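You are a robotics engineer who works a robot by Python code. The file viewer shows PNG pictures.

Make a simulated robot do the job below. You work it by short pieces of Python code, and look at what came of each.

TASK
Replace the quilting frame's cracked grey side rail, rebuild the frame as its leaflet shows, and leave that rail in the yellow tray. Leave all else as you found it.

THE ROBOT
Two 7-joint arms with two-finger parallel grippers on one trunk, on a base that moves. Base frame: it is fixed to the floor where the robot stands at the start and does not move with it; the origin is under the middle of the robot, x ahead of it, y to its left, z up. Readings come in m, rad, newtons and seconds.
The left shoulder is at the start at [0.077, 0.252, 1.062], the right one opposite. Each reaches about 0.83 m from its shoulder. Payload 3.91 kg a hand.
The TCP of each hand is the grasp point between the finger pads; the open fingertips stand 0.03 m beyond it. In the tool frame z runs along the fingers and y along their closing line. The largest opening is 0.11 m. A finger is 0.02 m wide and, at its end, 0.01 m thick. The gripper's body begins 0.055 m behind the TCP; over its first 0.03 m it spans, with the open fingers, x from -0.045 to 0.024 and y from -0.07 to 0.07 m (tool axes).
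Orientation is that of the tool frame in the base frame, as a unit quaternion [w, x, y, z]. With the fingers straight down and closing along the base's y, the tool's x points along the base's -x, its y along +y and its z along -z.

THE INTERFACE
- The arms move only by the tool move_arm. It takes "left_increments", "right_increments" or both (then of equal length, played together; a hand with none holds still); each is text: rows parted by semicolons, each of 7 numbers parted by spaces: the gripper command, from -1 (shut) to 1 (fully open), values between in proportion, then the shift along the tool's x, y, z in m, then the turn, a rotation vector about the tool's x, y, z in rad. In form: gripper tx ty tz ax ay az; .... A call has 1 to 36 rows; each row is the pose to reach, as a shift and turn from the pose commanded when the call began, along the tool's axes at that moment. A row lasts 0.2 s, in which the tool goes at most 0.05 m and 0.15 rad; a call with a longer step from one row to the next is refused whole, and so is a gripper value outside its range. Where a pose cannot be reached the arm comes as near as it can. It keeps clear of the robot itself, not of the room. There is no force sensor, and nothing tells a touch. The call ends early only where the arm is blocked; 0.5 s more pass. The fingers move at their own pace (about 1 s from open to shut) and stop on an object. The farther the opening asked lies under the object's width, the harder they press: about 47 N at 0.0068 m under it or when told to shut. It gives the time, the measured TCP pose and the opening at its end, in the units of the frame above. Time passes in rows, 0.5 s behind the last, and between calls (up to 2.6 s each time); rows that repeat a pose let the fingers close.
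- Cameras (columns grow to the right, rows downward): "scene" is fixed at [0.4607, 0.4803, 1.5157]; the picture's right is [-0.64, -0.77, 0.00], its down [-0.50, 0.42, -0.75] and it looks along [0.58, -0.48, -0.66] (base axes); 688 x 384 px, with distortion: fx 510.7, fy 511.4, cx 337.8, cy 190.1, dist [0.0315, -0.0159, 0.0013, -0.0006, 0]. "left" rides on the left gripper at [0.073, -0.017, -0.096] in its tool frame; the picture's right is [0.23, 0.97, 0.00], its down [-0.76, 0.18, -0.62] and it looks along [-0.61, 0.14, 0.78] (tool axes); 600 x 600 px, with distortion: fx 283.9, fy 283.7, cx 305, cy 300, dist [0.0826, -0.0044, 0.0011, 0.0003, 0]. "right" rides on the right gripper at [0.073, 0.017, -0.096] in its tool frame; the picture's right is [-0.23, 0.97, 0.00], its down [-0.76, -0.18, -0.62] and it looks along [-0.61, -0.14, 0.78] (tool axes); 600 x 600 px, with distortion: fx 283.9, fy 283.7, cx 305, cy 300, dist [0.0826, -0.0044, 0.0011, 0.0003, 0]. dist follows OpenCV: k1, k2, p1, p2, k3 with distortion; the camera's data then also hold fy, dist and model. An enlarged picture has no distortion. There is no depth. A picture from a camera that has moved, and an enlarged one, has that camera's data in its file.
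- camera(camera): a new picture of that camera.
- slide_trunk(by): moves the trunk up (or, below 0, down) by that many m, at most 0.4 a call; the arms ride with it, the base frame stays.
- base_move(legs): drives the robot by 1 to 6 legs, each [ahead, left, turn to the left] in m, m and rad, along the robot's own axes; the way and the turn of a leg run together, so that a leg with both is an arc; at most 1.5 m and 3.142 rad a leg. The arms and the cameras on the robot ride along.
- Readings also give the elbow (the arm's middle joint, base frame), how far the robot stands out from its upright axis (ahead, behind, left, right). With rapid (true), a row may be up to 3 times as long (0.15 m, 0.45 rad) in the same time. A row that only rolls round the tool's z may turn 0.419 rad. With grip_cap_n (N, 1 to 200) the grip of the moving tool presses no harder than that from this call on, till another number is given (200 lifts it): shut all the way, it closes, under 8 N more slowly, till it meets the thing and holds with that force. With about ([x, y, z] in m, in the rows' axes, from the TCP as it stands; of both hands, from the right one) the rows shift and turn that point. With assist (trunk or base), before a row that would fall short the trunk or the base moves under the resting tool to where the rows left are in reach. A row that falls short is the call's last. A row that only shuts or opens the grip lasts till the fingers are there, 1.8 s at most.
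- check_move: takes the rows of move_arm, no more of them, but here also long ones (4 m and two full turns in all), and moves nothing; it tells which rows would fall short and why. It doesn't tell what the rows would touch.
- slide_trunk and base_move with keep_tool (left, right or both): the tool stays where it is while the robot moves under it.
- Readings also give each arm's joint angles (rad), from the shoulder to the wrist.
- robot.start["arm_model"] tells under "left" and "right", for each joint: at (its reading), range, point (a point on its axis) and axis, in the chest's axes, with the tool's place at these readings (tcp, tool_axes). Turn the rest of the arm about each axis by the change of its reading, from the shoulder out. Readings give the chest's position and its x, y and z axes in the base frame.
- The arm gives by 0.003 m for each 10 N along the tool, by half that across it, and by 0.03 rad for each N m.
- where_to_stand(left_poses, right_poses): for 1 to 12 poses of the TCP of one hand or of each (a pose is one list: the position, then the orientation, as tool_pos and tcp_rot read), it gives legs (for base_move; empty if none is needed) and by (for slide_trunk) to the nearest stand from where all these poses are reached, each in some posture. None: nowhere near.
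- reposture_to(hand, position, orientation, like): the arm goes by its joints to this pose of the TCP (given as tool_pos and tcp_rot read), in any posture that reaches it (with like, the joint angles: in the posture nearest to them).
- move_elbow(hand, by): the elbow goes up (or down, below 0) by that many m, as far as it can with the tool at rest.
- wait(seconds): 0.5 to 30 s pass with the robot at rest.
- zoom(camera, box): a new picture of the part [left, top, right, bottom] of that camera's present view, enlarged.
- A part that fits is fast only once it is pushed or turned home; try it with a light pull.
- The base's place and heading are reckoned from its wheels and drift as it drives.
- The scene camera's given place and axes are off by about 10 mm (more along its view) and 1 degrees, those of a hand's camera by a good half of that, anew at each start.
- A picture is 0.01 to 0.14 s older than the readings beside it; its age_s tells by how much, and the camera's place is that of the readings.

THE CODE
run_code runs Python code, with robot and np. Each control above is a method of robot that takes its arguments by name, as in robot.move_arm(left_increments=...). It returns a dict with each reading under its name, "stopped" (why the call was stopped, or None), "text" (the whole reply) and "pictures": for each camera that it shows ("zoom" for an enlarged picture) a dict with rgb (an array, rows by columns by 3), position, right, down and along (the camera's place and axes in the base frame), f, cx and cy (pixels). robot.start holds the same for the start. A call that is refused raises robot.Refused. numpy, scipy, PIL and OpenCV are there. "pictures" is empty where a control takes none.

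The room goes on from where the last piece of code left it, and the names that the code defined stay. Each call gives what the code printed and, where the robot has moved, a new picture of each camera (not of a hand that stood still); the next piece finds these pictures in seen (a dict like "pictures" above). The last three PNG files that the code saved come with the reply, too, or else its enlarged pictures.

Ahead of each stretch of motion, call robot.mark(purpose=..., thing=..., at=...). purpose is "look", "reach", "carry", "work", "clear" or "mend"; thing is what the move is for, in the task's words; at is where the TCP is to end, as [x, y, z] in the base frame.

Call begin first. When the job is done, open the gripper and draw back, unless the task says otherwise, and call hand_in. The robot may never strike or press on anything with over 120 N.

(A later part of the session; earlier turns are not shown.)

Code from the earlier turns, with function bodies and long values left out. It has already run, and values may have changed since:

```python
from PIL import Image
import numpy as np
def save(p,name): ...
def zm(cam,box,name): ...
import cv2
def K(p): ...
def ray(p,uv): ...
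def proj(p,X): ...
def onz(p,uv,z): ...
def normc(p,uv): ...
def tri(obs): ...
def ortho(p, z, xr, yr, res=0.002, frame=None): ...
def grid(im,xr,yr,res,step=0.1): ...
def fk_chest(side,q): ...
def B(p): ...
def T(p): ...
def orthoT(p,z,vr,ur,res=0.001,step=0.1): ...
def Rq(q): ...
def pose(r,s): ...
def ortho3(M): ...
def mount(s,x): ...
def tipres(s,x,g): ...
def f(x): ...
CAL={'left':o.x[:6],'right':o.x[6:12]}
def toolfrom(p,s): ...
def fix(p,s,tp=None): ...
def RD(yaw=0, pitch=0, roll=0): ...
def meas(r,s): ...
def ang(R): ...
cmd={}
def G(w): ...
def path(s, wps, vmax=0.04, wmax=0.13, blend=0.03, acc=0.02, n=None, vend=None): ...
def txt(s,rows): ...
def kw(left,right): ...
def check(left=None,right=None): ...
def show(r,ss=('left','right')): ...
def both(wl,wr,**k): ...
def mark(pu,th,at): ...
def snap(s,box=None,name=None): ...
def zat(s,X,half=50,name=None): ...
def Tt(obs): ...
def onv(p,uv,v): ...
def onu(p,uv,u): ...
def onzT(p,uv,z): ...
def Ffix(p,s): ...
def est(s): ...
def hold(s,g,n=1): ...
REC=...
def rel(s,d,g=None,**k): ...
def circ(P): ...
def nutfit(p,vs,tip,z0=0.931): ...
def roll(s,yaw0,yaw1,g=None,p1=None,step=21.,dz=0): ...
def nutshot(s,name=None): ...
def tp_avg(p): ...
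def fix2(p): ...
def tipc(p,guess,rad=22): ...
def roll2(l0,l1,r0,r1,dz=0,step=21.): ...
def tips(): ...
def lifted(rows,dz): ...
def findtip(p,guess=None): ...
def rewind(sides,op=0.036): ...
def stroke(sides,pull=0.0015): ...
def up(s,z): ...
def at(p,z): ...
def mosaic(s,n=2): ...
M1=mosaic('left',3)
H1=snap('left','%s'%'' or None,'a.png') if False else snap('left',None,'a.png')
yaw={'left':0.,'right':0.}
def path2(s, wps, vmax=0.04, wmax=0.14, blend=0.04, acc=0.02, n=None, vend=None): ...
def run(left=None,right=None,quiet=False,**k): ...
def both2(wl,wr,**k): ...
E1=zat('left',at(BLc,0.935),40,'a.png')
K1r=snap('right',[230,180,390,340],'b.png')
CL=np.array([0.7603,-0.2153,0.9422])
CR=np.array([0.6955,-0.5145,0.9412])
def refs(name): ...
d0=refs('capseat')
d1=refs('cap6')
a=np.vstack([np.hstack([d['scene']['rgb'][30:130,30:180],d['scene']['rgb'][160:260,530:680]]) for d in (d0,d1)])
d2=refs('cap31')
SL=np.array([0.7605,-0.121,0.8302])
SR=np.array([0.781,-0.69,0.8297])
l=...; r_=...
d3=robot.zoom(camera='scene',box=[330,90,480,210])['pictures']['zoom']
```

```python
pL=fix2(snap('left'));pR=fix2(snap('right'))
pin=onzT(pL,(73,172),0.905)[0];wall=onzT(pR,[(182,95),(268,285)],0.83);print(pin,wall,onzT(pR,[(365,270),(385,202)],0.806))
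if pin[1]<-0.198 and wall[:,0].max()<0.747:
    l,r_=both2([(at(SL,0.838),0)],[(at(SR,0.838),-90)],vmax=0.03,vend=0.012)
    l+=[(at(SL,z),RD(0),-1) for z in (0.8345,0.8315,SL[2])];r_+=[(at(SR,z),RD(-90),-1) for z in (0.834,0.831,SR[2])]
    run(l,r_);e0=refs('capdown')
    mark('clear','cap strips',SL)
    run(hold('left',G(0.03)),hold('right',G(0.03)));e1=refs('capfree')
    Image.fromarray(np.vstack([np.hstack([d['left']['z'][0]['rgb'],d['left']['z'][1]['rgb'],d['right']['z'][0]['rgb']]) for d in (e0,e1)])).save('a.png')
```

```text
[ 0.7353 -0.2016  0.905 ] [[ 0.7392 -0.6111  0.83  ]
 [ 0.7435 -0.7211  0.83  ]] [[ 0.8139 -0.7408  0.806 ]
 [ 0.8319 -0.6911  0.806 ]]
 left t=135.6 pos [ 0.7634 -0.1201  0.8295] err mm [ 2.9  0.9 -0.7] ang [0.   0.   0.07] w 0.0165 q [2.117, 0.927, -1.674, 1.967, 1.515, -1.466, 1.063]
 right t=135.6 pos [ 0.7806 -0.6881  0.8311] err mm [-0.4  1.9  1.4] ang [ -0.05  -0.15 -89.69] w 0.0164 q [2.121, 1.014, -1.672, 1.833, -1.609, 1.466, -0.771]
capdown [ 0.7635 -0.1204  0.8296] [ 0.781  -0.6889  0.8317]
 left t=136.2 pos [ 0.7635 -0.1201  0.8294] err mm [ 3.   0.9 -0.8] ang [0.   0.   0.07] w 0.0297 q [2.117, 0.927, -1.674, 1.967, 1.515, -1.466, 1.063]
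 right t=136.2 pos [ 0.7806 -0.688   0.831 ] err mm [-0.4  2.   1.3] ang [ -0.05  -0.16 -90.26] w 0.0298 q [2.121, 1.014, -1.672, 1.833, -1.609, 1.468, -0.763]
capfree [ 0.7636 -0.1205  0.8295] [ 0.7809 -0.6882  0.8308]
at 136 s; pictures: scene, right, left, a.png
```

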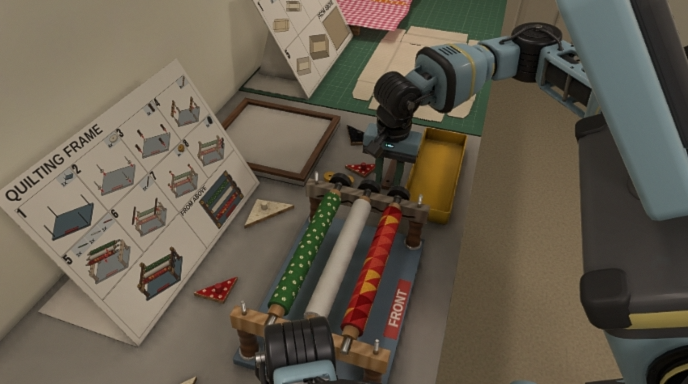

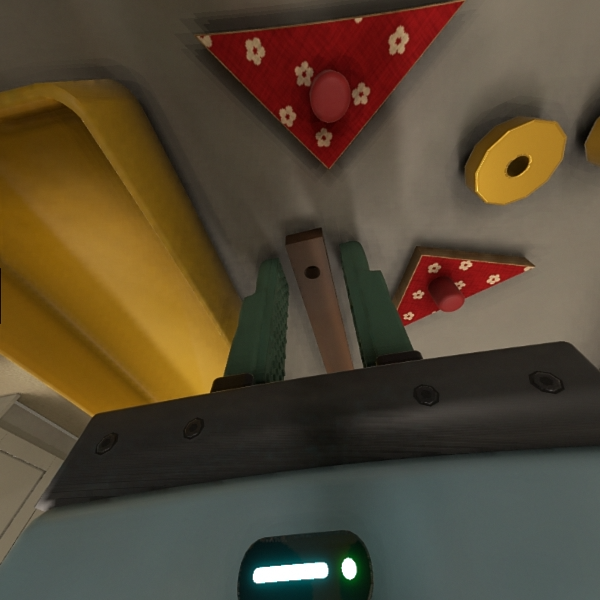

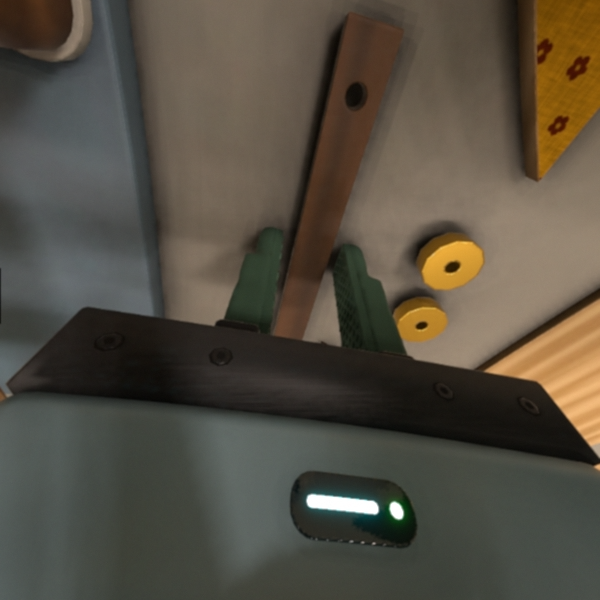

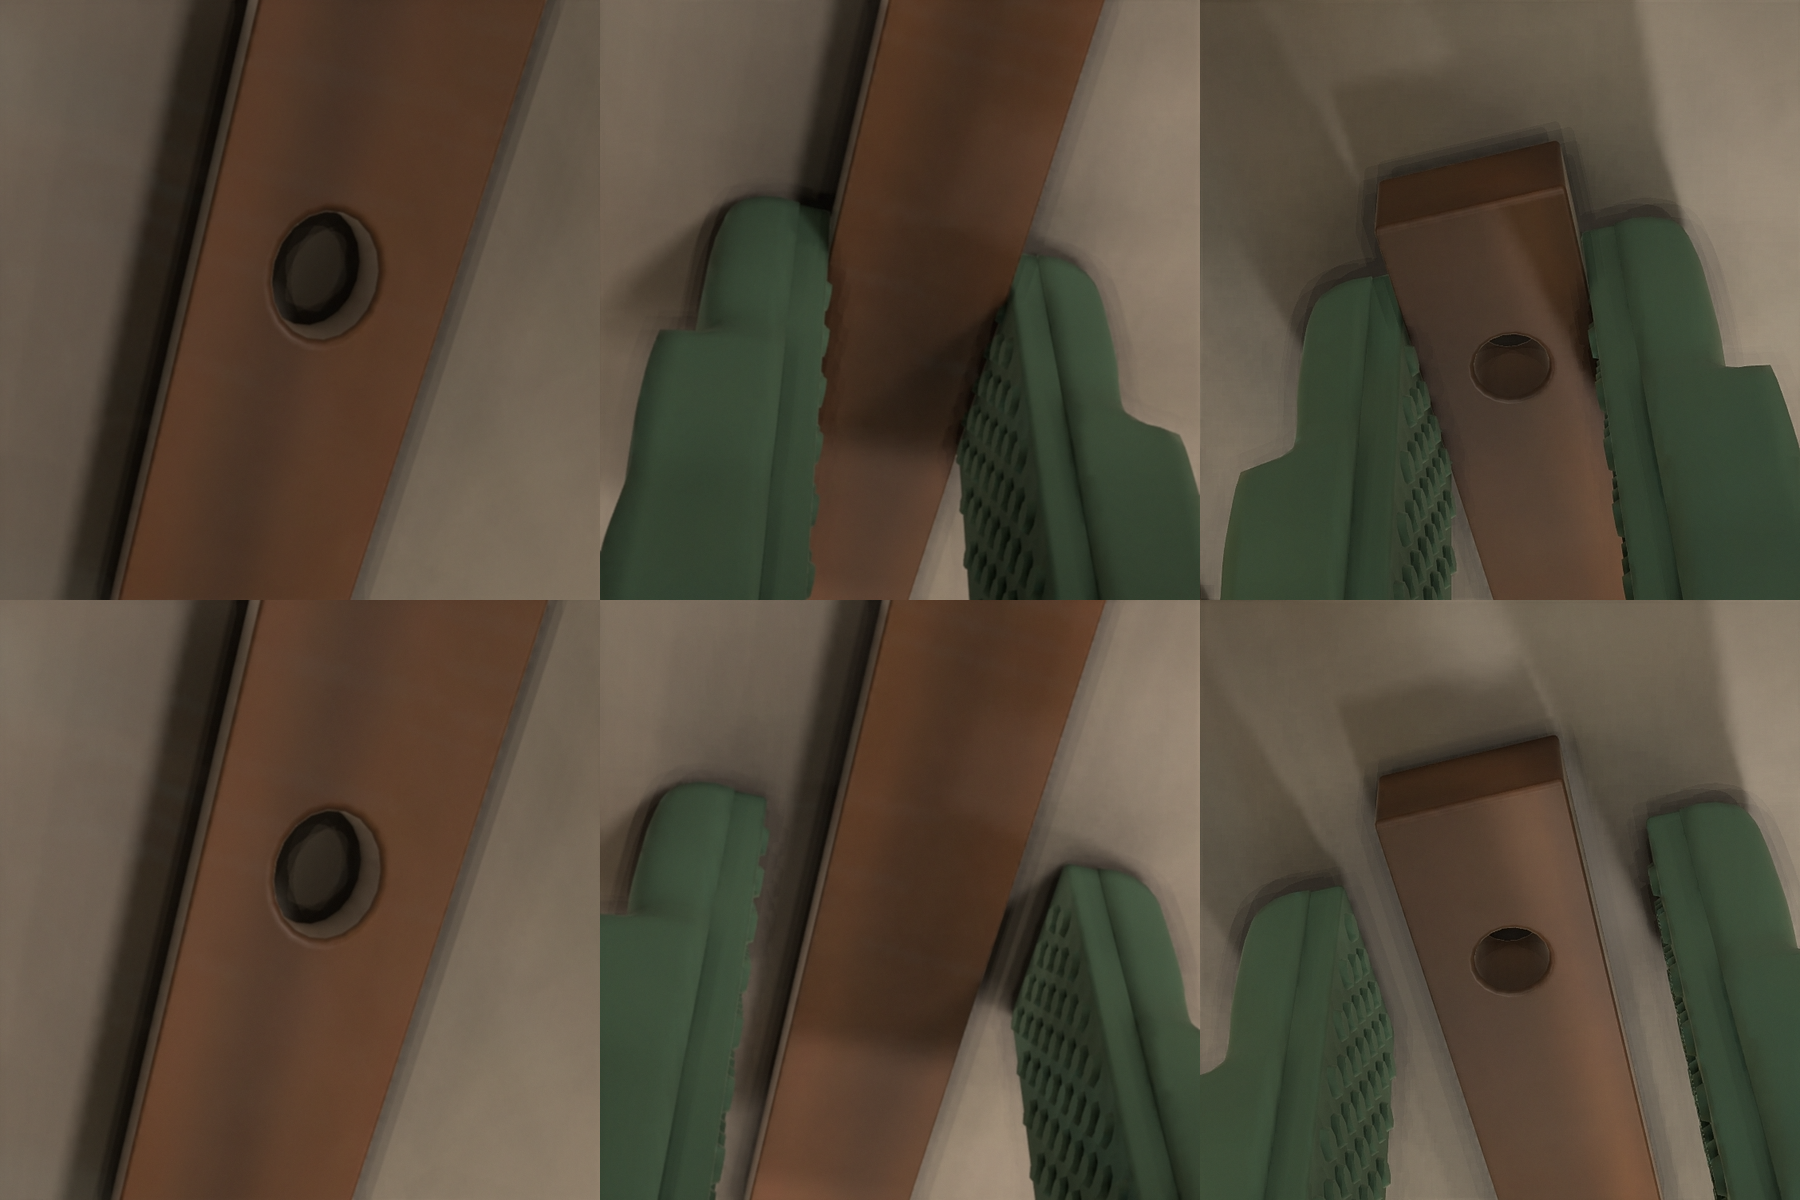

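```python
def orthoM(ps,z,vr,ur,res,step):
    acc=None
    for p in ps:
        im=ortho(fix2(p),z,vr,ur,res,frame=B)
        q=dict(fix2(p));q['rgb']=np.full_like(p['rgb'],255);m=ortho(q,z,vr,ur,res,frame=B).min(2)>=254
        if acc is None: acc=np.zeros_like(im)
        acc[m]=im[m]
    return grid(acc,vr,ur,res,step)
vr=(0.6,1.05);ur=(-0.08,0.32)
a=orthoM(M1,0.804,vr,ur,0.0005,0.05);b=orthoM([REC['cap31']['left']['full']],0.804,vr,ur,0.0005,0.05)
Image.fromarray(np.hstack([a,b])).save('a.png')
Image.fromarray(np.vstack([np.hstack([M1[1]['rgb'],M1[2]['rgb']]),np.hstack([M1[4]['rgb'],M1[5]['rgb']])])).save('b.png')
```

```text
at 136 s; pictures: a.png, b.png
```

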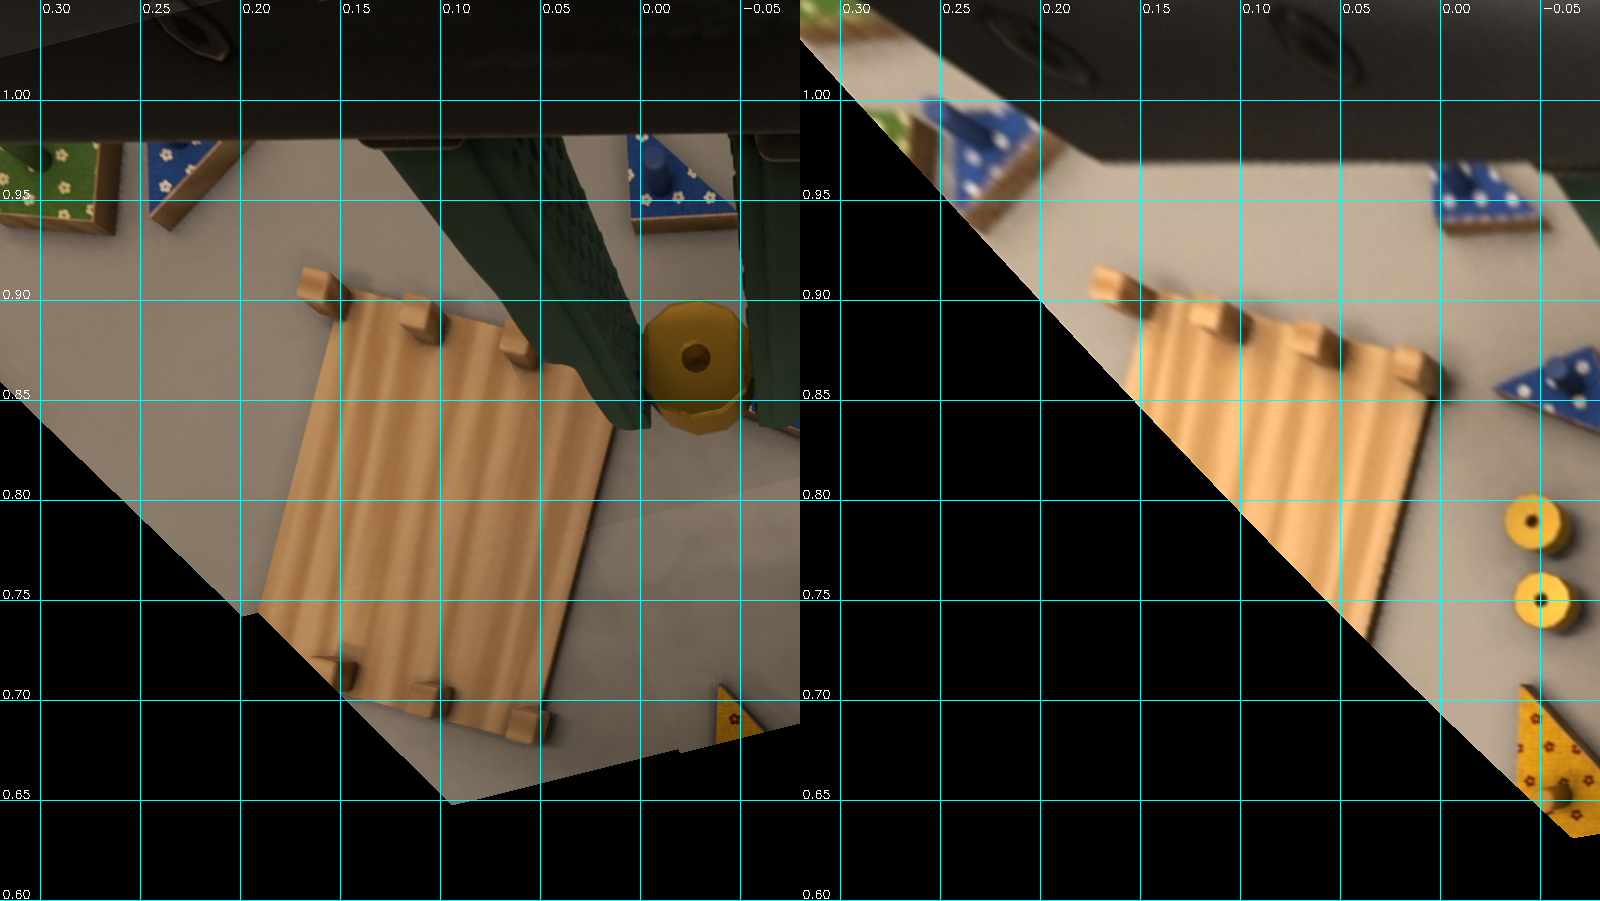

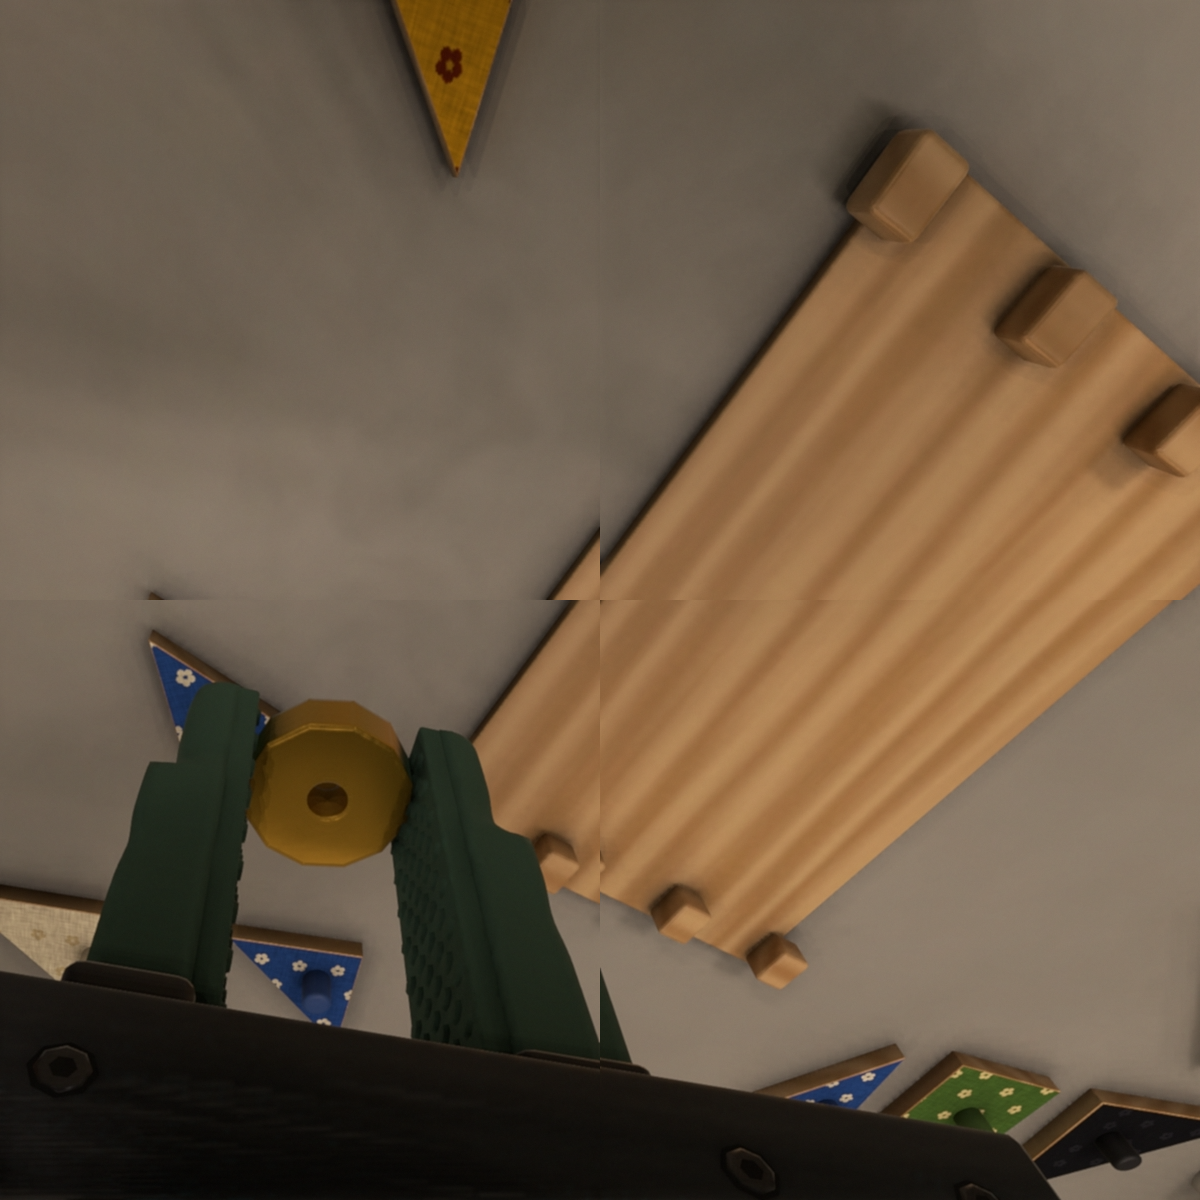

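```python
def intool(p,uv,axis,val):
    s=p['side'];m,Rm=mount(s,CAL[s]);n=normc(p,uv);d=np.c_[n,np.ones(len(n))]@Rm
    return m+d*((val-m[axis])/d[:,axis])[:,None]
print(intool(K1r,[(428,235),(505,232),(541,331),(592,335)],0,0.0095))
zq=REC['cap31']['right']['full']
print(Tt([(pL,(73,172)),(fix2(E1),(0,0))]) if False else '')
# axle pins seen from the left side
zpin=snap('left',[0,0,300,300],'a.png')
print(onu(pL,[(73,172),(106,305)],-0.2022))
print(Tt([(pL,(73,172)),(fix2(H1),(6,163))]))
print(onzT(fix2(M1[2]),[(325,186),(465,312)],0.816),onzT(fix2(M1[5]),[(88,321),(184,369)],0.816),onzT(fix2(M1[4]),[(560,261)],0.816))
cf=fix2(REC['cap31']['left']['full'])
print(Tt([(fix2(M1[5]),(184,369)),(cf,(570,352))]),Tt([(fix2(M1[5]),(88,321)),(cf,(539,339))]))
```

```text
[[0.0095 0.0178 0.03  ]
 [0.0095 0.027  0.0266]
 [0.0095 0.0271 0.0037]
 [0.0095 0.0319 0.0011]]

[[ 0.7357 -0.2022  0.9041]
 [ 0.7884 -0.2022  0.9056]]
(array([ 0.7582, -0.194 ,  0.914 ]), [0.0256, 0.0256])
[[0.6876 0.0542 0.816 ]
 [0.6995 0.0992 0.816 ]] [[0.8846 0.1047 0.816 ]
 [0.8976 0.1526 0.816 ]] [[0.8682 0.0566 0.816 ]]
(array([0.9016, 0.1585, 0.8091]), [0.0009, 0.0009]) (array([0.8916, 0.1118, 0.806 ]), [0.0, 0.0])
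at 136 s; pictures: a.png
```

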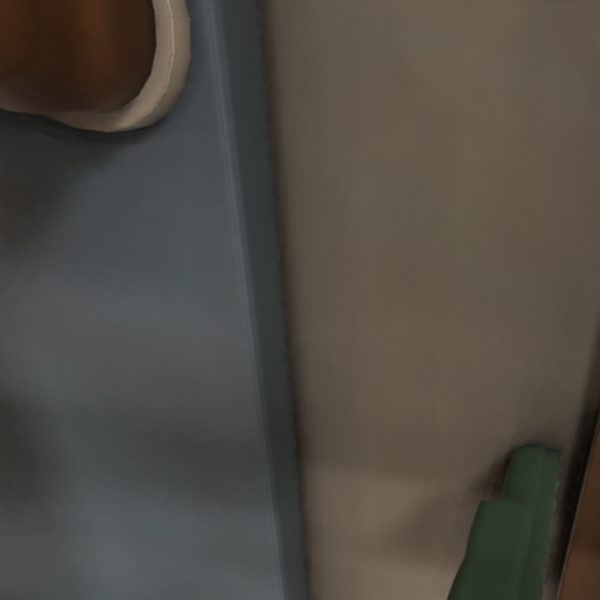

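```python
RV=[0.7347,0.7892,0.8437];RU=-0.369;RZ=0.926
OFFL=np.array([0.002,0.0008,-0.0004])
def rl(i,z=RZ): return np.array([RV[i],RU,z])-OFFL
mark('reach','red roller',rl(0))
WR=np.array([0.77,-0.665,1.0])
l,r_=both2([(up('left',0.91),0),(up('left',1.0),-20,G(0.036)),(rl(0,1.0),-85,G(0.044)),(rl(0,0.965),-90.4)],[(up('right',0.90),-90),(at(WR,0.99),-20),(WR,0,G(0.036))],vend=0.012)
check(l,r_);run(l,r_)
Q1=snap('left',[200,100,420,320],'a.png');print(est('left')[0])
```

```text
every row is in reach
 left t=140.0 pos [ 0.7347 -0.3689  0.9647] err mm [ 2.   0.9 -0.7] ang [  0.05  -0.1  -90.36] w 0.0441 q [2.278, 0.248, -1.464, 1.724, 1.731, -1.686, -0.065]
 right t=140.0 pos [ 0.7688 -0.6654  1.001 ] err mm [-1.2 -0.4  1. ] ang [ 0.14  0.08 -0.18] w 0.0356 q [2.346, 0.955, -1.463, 1.82, -1.375, 1.812, -2.26]
[ 0.7349 -0.3687  0.9648]
at 140 s; pictures: scene, right, left, a.png
```

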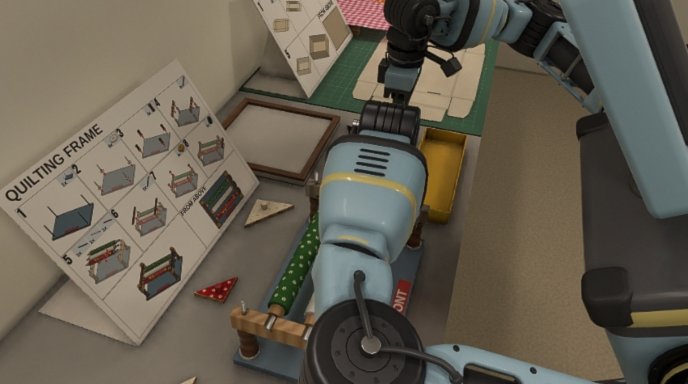

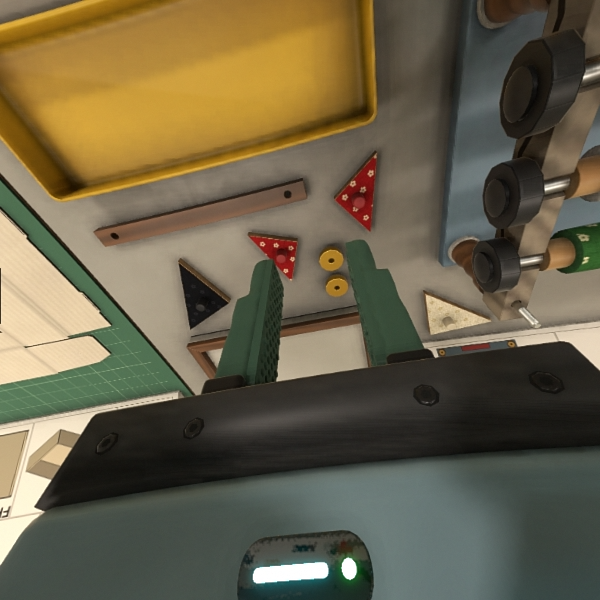

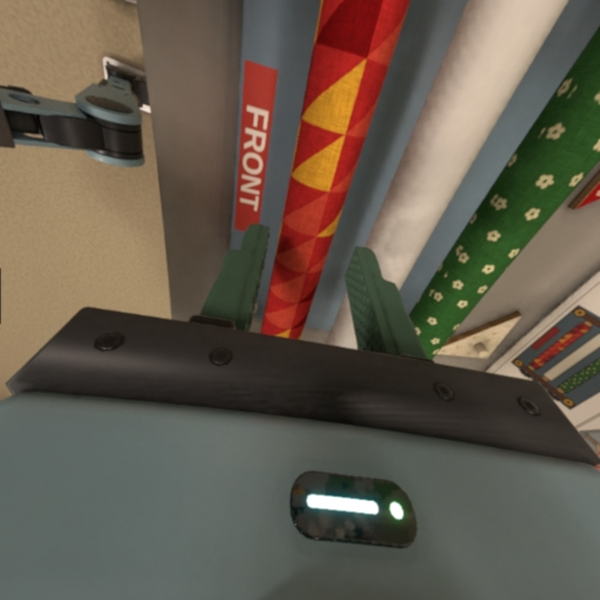

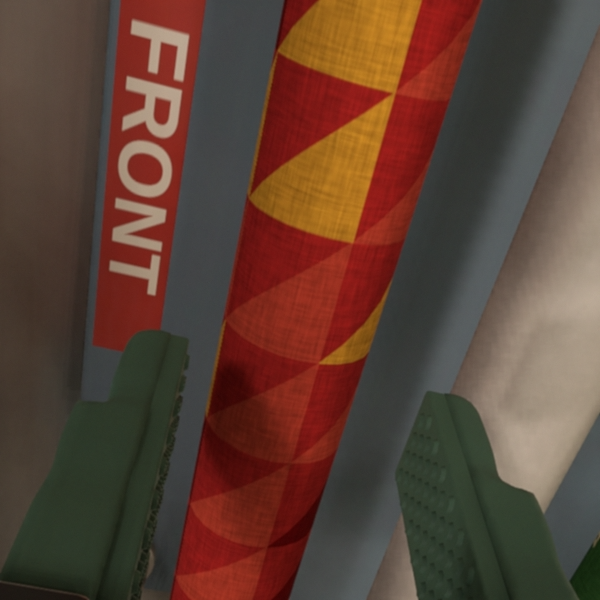

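```python
Qf=fix2(Q1)
print(onzT(Qf,[(284,0),(481,0),(172,598),(290,598)],0.9047))
QF=fix2(snap('left'));print(onzT(QF,[(468,2),(565,2),(411,330),(432,357),(598,25),(598,152)],0.9047))
W1=snap('right',[480,130,600,300],'a.png');W2=snap('right',[480,20,600,140],'b.png')
```

```text
[[ 0.7185 -0.3098  0.9047]
 [ 0.7507 -0.3024  0.9047]
 [ 0.7186 -0.4504  0.9047]
 [ 0.7505 -0.443   0.9047]]
[[ 0.772  -0.2706  0.9047]
 [ 0.8062 -0.2646  0.9047]
 [ 0.8316 -0.4333  0.9047]
 [ 0.8622 -0.4585  0.9047]
 [ 0.8228 -0.2675  0.9047]
 [ 0.8605 -0.3029  0.9047]]
at 140 s; pictures: a.png, b.png
```

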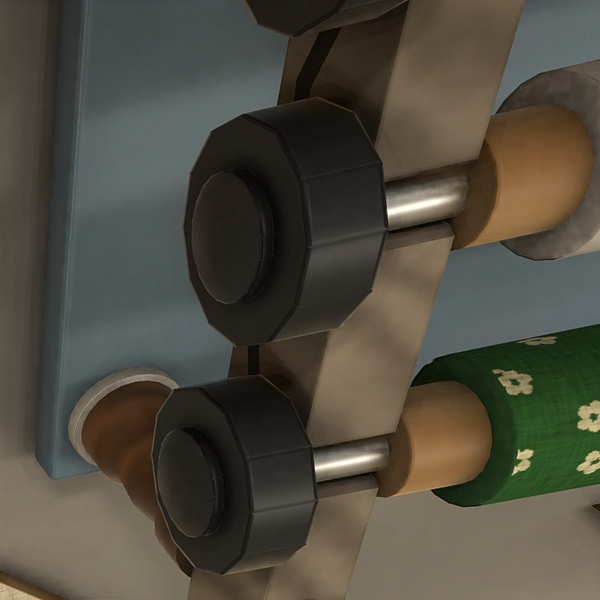

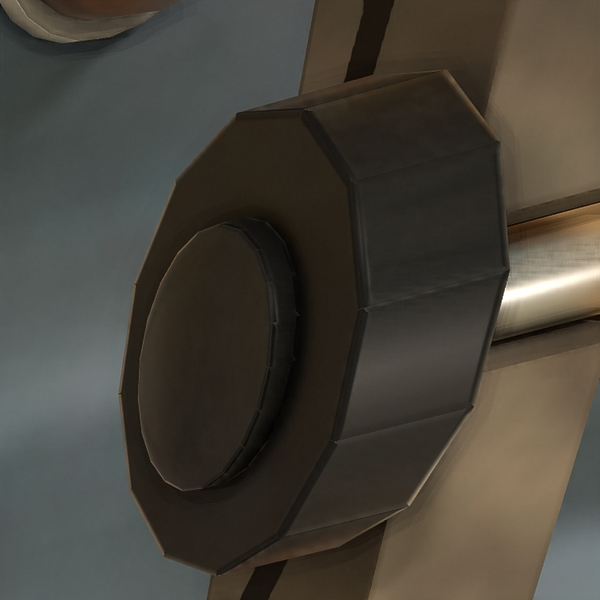

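```python
def rref(name):
    d=dict(cmd=cmd['left'][0].copy(),yaw=yaw['left'],est=est('left'),full=snap('left'),z=snap('left',[200,100,420,320]),r=snap('right'),
           sc=robot.zoom(camera='scene',box=[250,285,370,365])['pictures']['zoom'])
    REC[name]=d;print(name,d['est'][0],ang(d['est'][1]).round(2));return d
l=path2('left',[(rl(0),-90.4,G(0.042))],vmax=0.02,acc=0.01)
run(l+[(l[-1][0],l[-1][1],-1)])
rref('r0seat')
mark('carry','red roller',[0.806,0.1495,0.84])
run(path2('left',[(rl(0,RZ+0.02),None)],vmax=0.006,acc=0.005))
d=rref('r0up');save(d['sc'],'a.png');snap('right',[470,0,600,150],'b.png')
```

```text
left t=141.7 pos [ 0.735  -0.3692  0.9274] err mm [2.3 0.6 1. ] ang [ -0.1   -0.05 -90.21] w 0.0306 q [2.239, 0.251, -1.524, 1.749, 1.684, -1.623, -0.054]
r0seat [ 0.7349 -0.3693  0.9272] [ -0.12  -0.05 -90.25]
 left t=143.1 pos [ 0.7365 -0.3708  0.9467] err mm [ 3.8 -1.   0.3] ang [ -0.16   0.05 -90.21] w 0.0306 q [2.265, 0.25, -1.496, 1.737, 1.714, -1.655, -0.059]
r0up [ 0.7355 -0.3702  0.9467] [ -0.07   0.02 -90.22]
at 143 s; pictures: scene, left, a.png, b.png
```

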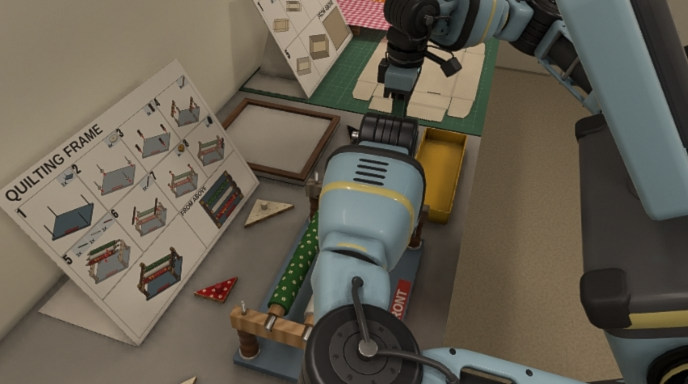

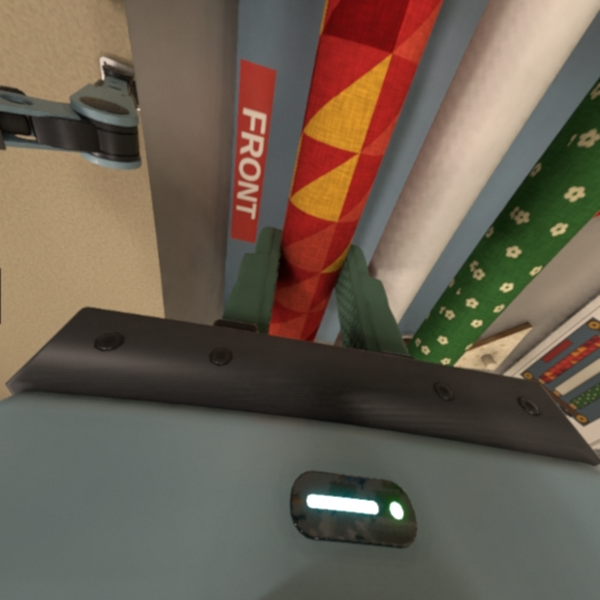

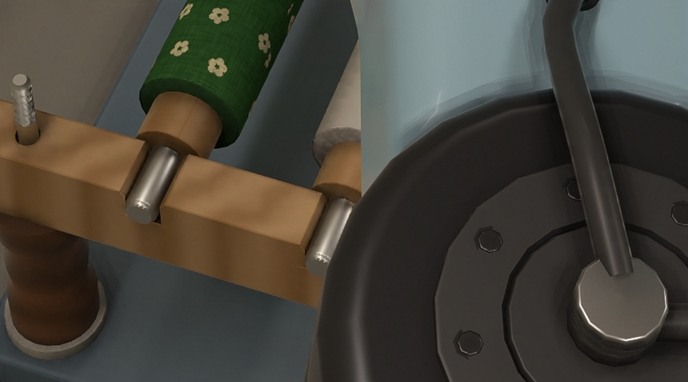

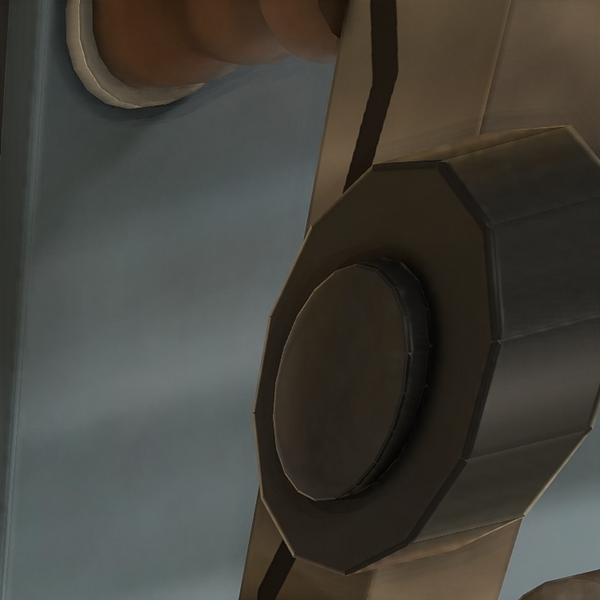

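```python
SLOT=[np.array([0.806,0.1505,0]),np.array([0.7933,0.1022,0]),np.array([0.7805,0.054,0])]
RY=-15.
def sl(i,z): return at(SLOT[i],z)-OFFL
l=path2('left',[(rl(0,1.01),-90.4),(sl(0,1.0),RY),(sl(0,0.872),RY)],vend=0.012,blend=0.035)
check(left=l);run(l)
Q2=snap('left');M2=mosaic('left',3)
Image.fromarray(orthoM(M2,0.812,(0.6,1.15),(-0.05,0.45),0.0005,0.05)).save('a.png')
```

```text
every row is in reach
 left t=147.5 pos [0.8042 0.1509 0.8734] err mm [0.2 1.2 1. ] ang [ -0.13  -0.09 -15.14] w 0.0306 q [2.128, 1.253, -1.571, 1.463, 1.571, -1.566, -0.037]
at 148 s; pictures: scene, left, a.png
```

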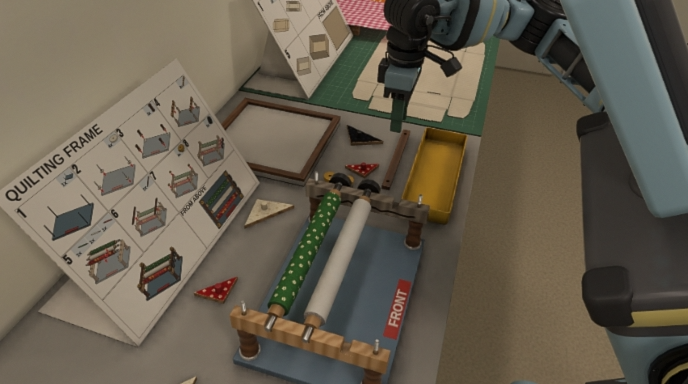

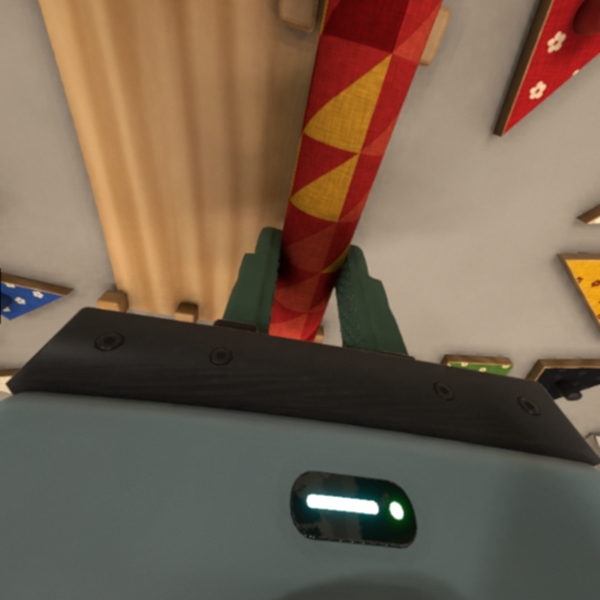

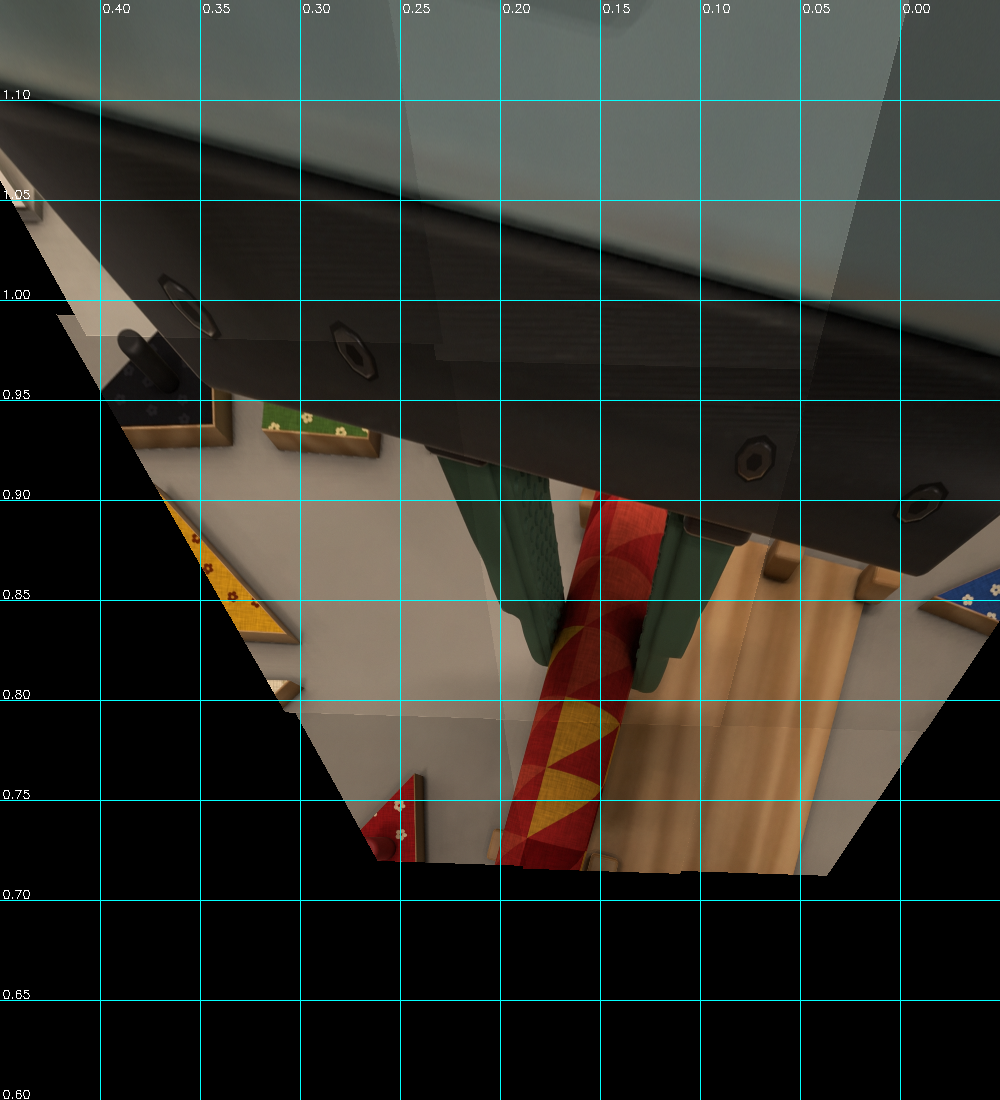

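```python
za_=snap('left',[260,0,460,200],'a.png');zb_=snap('left',[70,250,230,350],'b.png')
Q2f=fix2(Q2)
dS=np.array([np.cos(np.radians(RY)),np.sin(np.radians(RY)),0]);nS=np.array([-dS[1],dS[0],0])
def sc(P): P=np.atleast_2d(P)-est('left')[0];return np.c_[P@dS,P@nS]
print(Tt([(Q2f,(186,314)),(fix2(M1[4]),(560,261))]))
for z in (0.808,0.814):
    print(z,sc(onzT(Q2f,[(299,8),(448,12),(431,66),(111,302),(186,314),(325,337)],z)))
```

```text
(array([0.8703, 0.0582, 0.813 ]), [0.0002, 0.0002])
0.808 [[-0.0843 -0.0247]
 [-0.0954  0.0324]
 [-0.0803  0.0343]
 [ 0.0923 -0.1254]
 [ 0.0924 -0.0744]
 [ 0.0925  0.0359]]
0.814 [[-0.0838 -0.0244]
 [-0.0945  0.0305]
 [-0.08    0.0323]
 [ 0.0863 -0.1215]
 [ 0.0865 -0.0724]
 [ 0.0865  0.034 ]]
at 148 s; pictures: a.png, b.png
```

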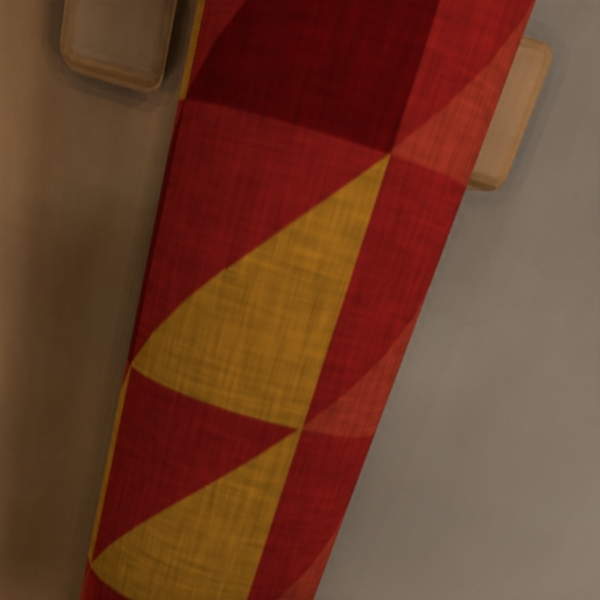

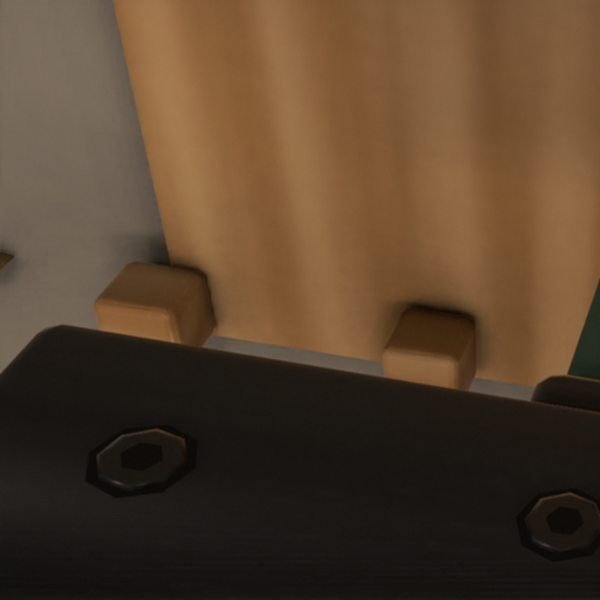

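```python
zbf_=fix2(zb_)
top=onzT(zbf_,(424,353),0.8135)[0]
d=T(ray(zbf_,(440,309)))[0];o_=T(zbf_['position']);t=((top-o_)@dS)/(d@dS);print('board',o_+d*t)
zb0=(o_+d*t)[2]
RY=-14.7
SZ=max(zb0+0.016,0.798+0.0205)+0.0222
tgt=at(cmd['left'][0]+nS*0.0007,SZ-0.001);print(tgt)
l=path2('left',[(at(tgt,0.85),RY),(tgt,RY)],vmax=0.012,acc=0.008,vend=0.003)
run(l);d0=rref('r0down')
```

```text
board [0.8693 0.057  0.8008]
[0.8042 0.1504 0.8397]
 left t=148.9 pos [0.806  0.1506 0.8416] err mm [1.9 0.3 1.9] ang [ -0.04  -0.23 -14.56] w 0.0306 q [2.063, 1.244, -1.578, 1.449, 1.559, -1.496, -0.031]
r0down [0.8054 0.1505 0.8424] [ -0.04  -0.19 -14.57]
at 149 s; pictures: scene, left, 412_zoom.png, 414_zoom.png
```

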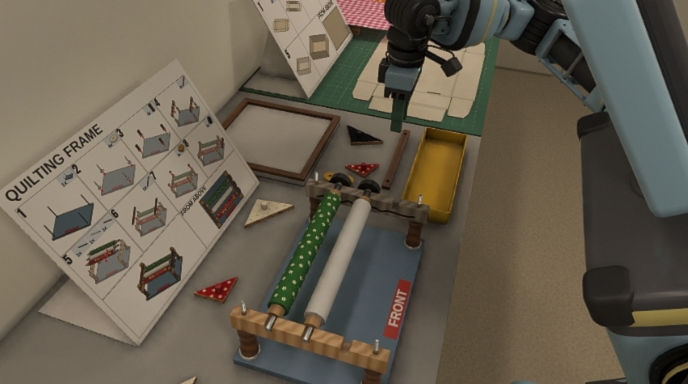

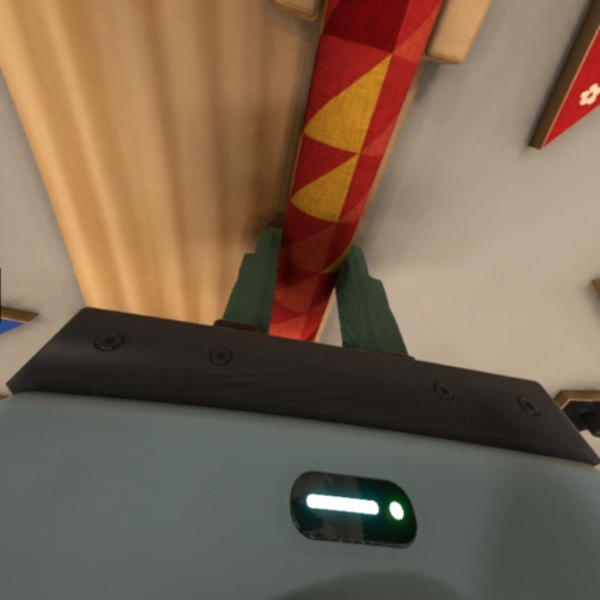

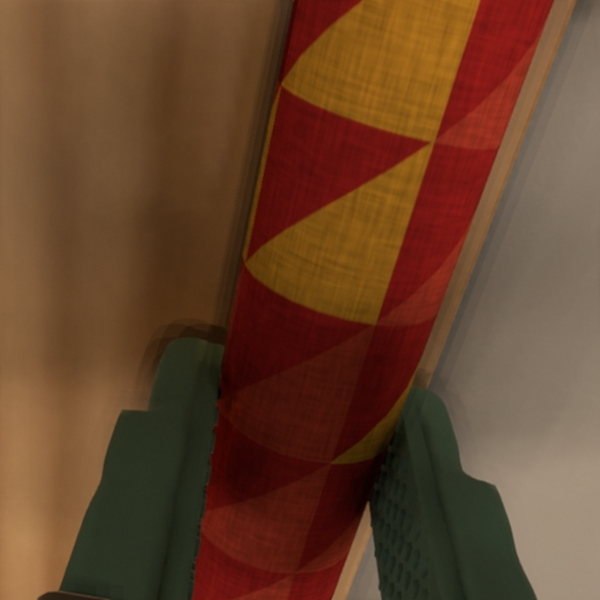

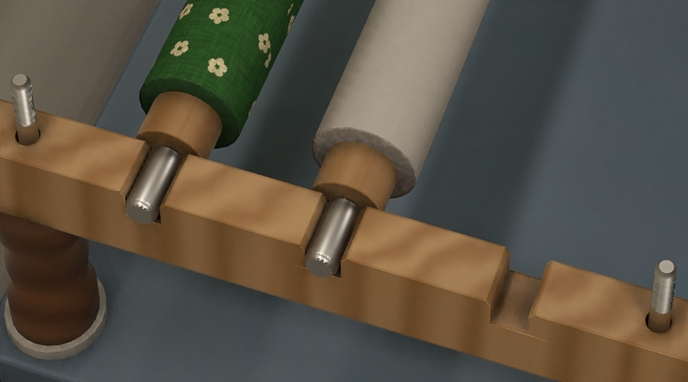

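```python
mark('clear','red roller',at(cmd['left'][0],1.0))
run(hold('left',G(0.04)));d1=rref('r0free')
Image.fromarray(np.hstack([d0['z']['rgb'],d1['z']['rgb']])).save('a.png')
mark('reach','white roller',rl(1))
l=path2('left',[(up('left',0.99),RY-3),(rl(1,1.0),-85,G(0.042)),(rl(1,0.965),-90.4)],vend=0.012)
check(left=l);run(l)
Q1=snap('left',[200,100,420,320],'b.png');print(est('left')[0])
```

```text
left t=149.9 pos [0.8056 0.1513 0.8379] err mm [ 1.4  0.9 -1.8] ang [ -0.02  -0.11 -14.56] w 0.0398 q [2.058, 1.244, -1.58, 1.45, 1.557, -1.487, -0.031]
r0free [0.8055 0.1511 0.8384] [ -0.02  -0.11 -14.6 ]
every row is in reach
 left t=154.4 pos [ 0.7894 -0.3681  0.9654] err mm [2.2 1.7 0. ] ang [ -0.01   0.26 -90.52] w 0.0416 q [2.279, 0.206, -1.485, 1.508, 1.709, -1.695, -0.244]
[ 0.7889 -0.3685  0.9658]
at 154 s; pictures: scene, left, a.png, b.png
```

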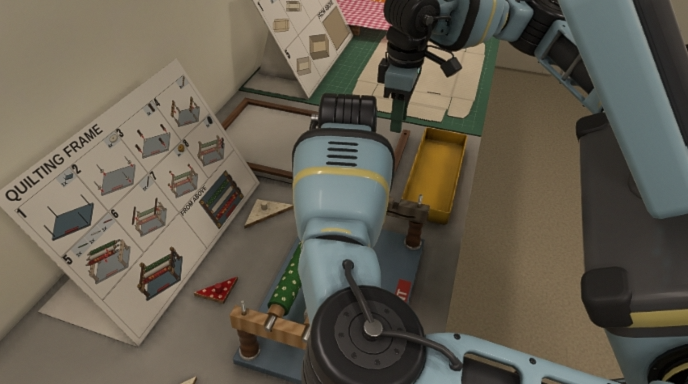

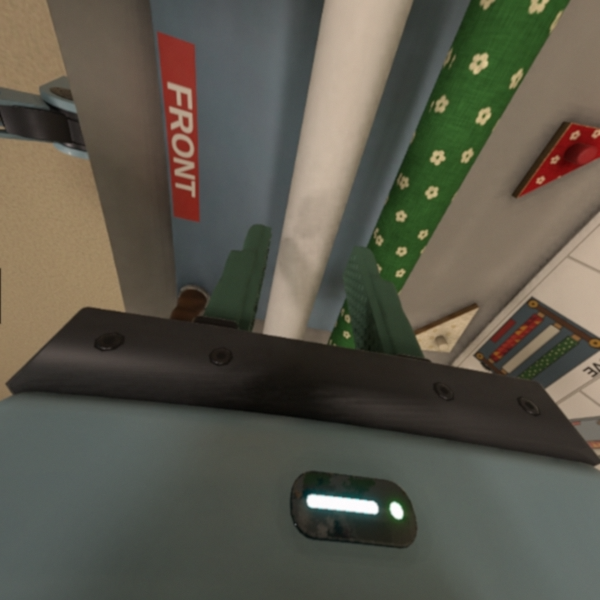

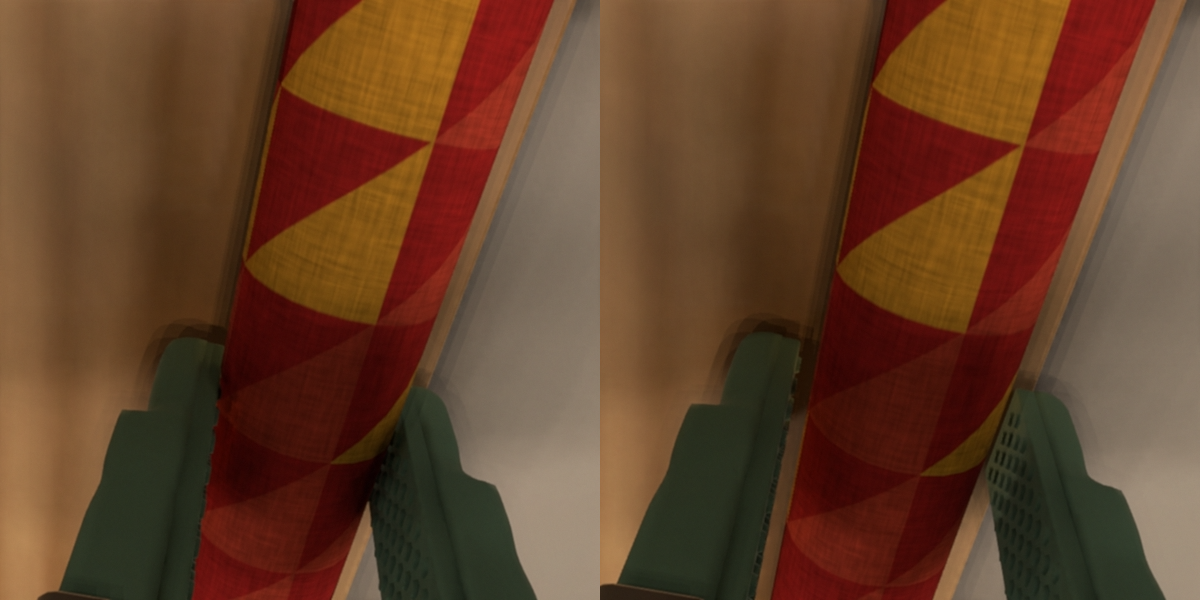

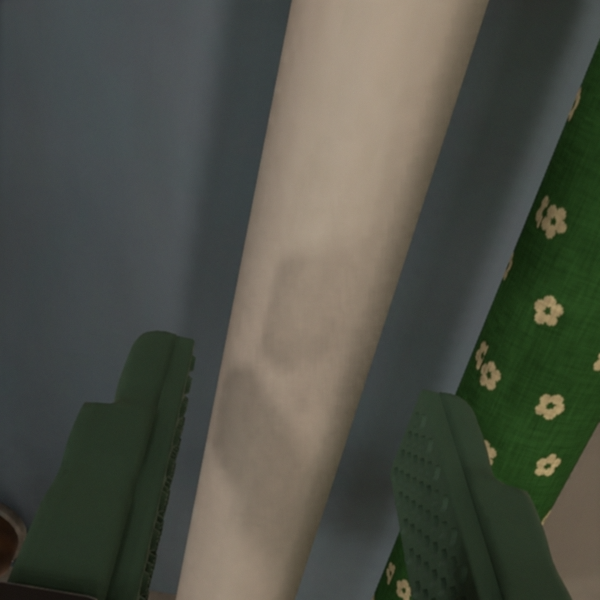

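```python
e=onzT(fix2(Q1),[(291,0),(489,0),(177,598),(294,598)],0.9047);print(e,e[:,0].mean())
dv=e[:,0].mean()-est('left')[0][0];print(dv)
p=rl(1)+[dv,0,0]
l=path2('left',[(p,-90.4,G(0.042))],vmax=0.02,acc=0.01)
run(l+[(l[-1][0],l[-1][1],-1)]);rref('r1seat')
mark('carry','white roller',at(SLOT[1],0.842))
run(path2('left',[(at(p,0.9464),None)],vmax=0.008,acc=0.006));rref('r1up')
P3=REC['r0down']['cmd'].copy()
P2=P3-nS*0.0491
l=path2('left',[(at(p,1.01),-90.4),(at(P2,1.0),RY),(at(P2,0.872),RY)],vend=0.012,blend=0.035)
check(left=l);run(l);print(est('left')[0])
za_=snap('left',[230,0,430,200],'a.png')
```

```text
[[ 0.7738 -0.3092  0.9047]
 [ 0.8064 -0.3018  0.9047]
 [ 0.7735 -0.4503  0.9047]
 [ 0.8053 -0.443   0.9047]] 0.7897543920979109
0.0008874324442983417
 left t=156.3 pos [ 0.7888 -0.3691  0.9277] err mm [0.7 0.7 1.3] ang [ -0.05   0.1  -90.36] w 0.0306 q [2.215, 0.215, -1.517, 1.536, 1.649, -1.646, -0.234]
r1seat [ 0.7889 -0.3694  0.9277] [ -0.11   0.11 -90.41]
 left t=157.6 pos [ 0.7902 -0.3698  0.9457] err mm [ 2.1  0.  -0.7] ang [  0.05   0.16 -90.36] w 0.0306 q [2.241, 0.206, -1.492, 1.517, 1.67, -1.677, -0.241]
r1up [ 0.7898 -0.3693  0.9464] [  0.01   0.13 -90.4 ]
every row is in reach
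 left t=161.8 pos [0.7943 0.1035 0.8703] err mm [ 2.9  0.5 -1.7] ang [ -0.04  -0.23 -14.79] w 0.0306 q [2.11, 1.255, -1.548, 1.627, 1.562, -1.567, 0.133]
[0.7943 0.103  0.8703]
at 162 s; pictures: scene, left, a.png
```

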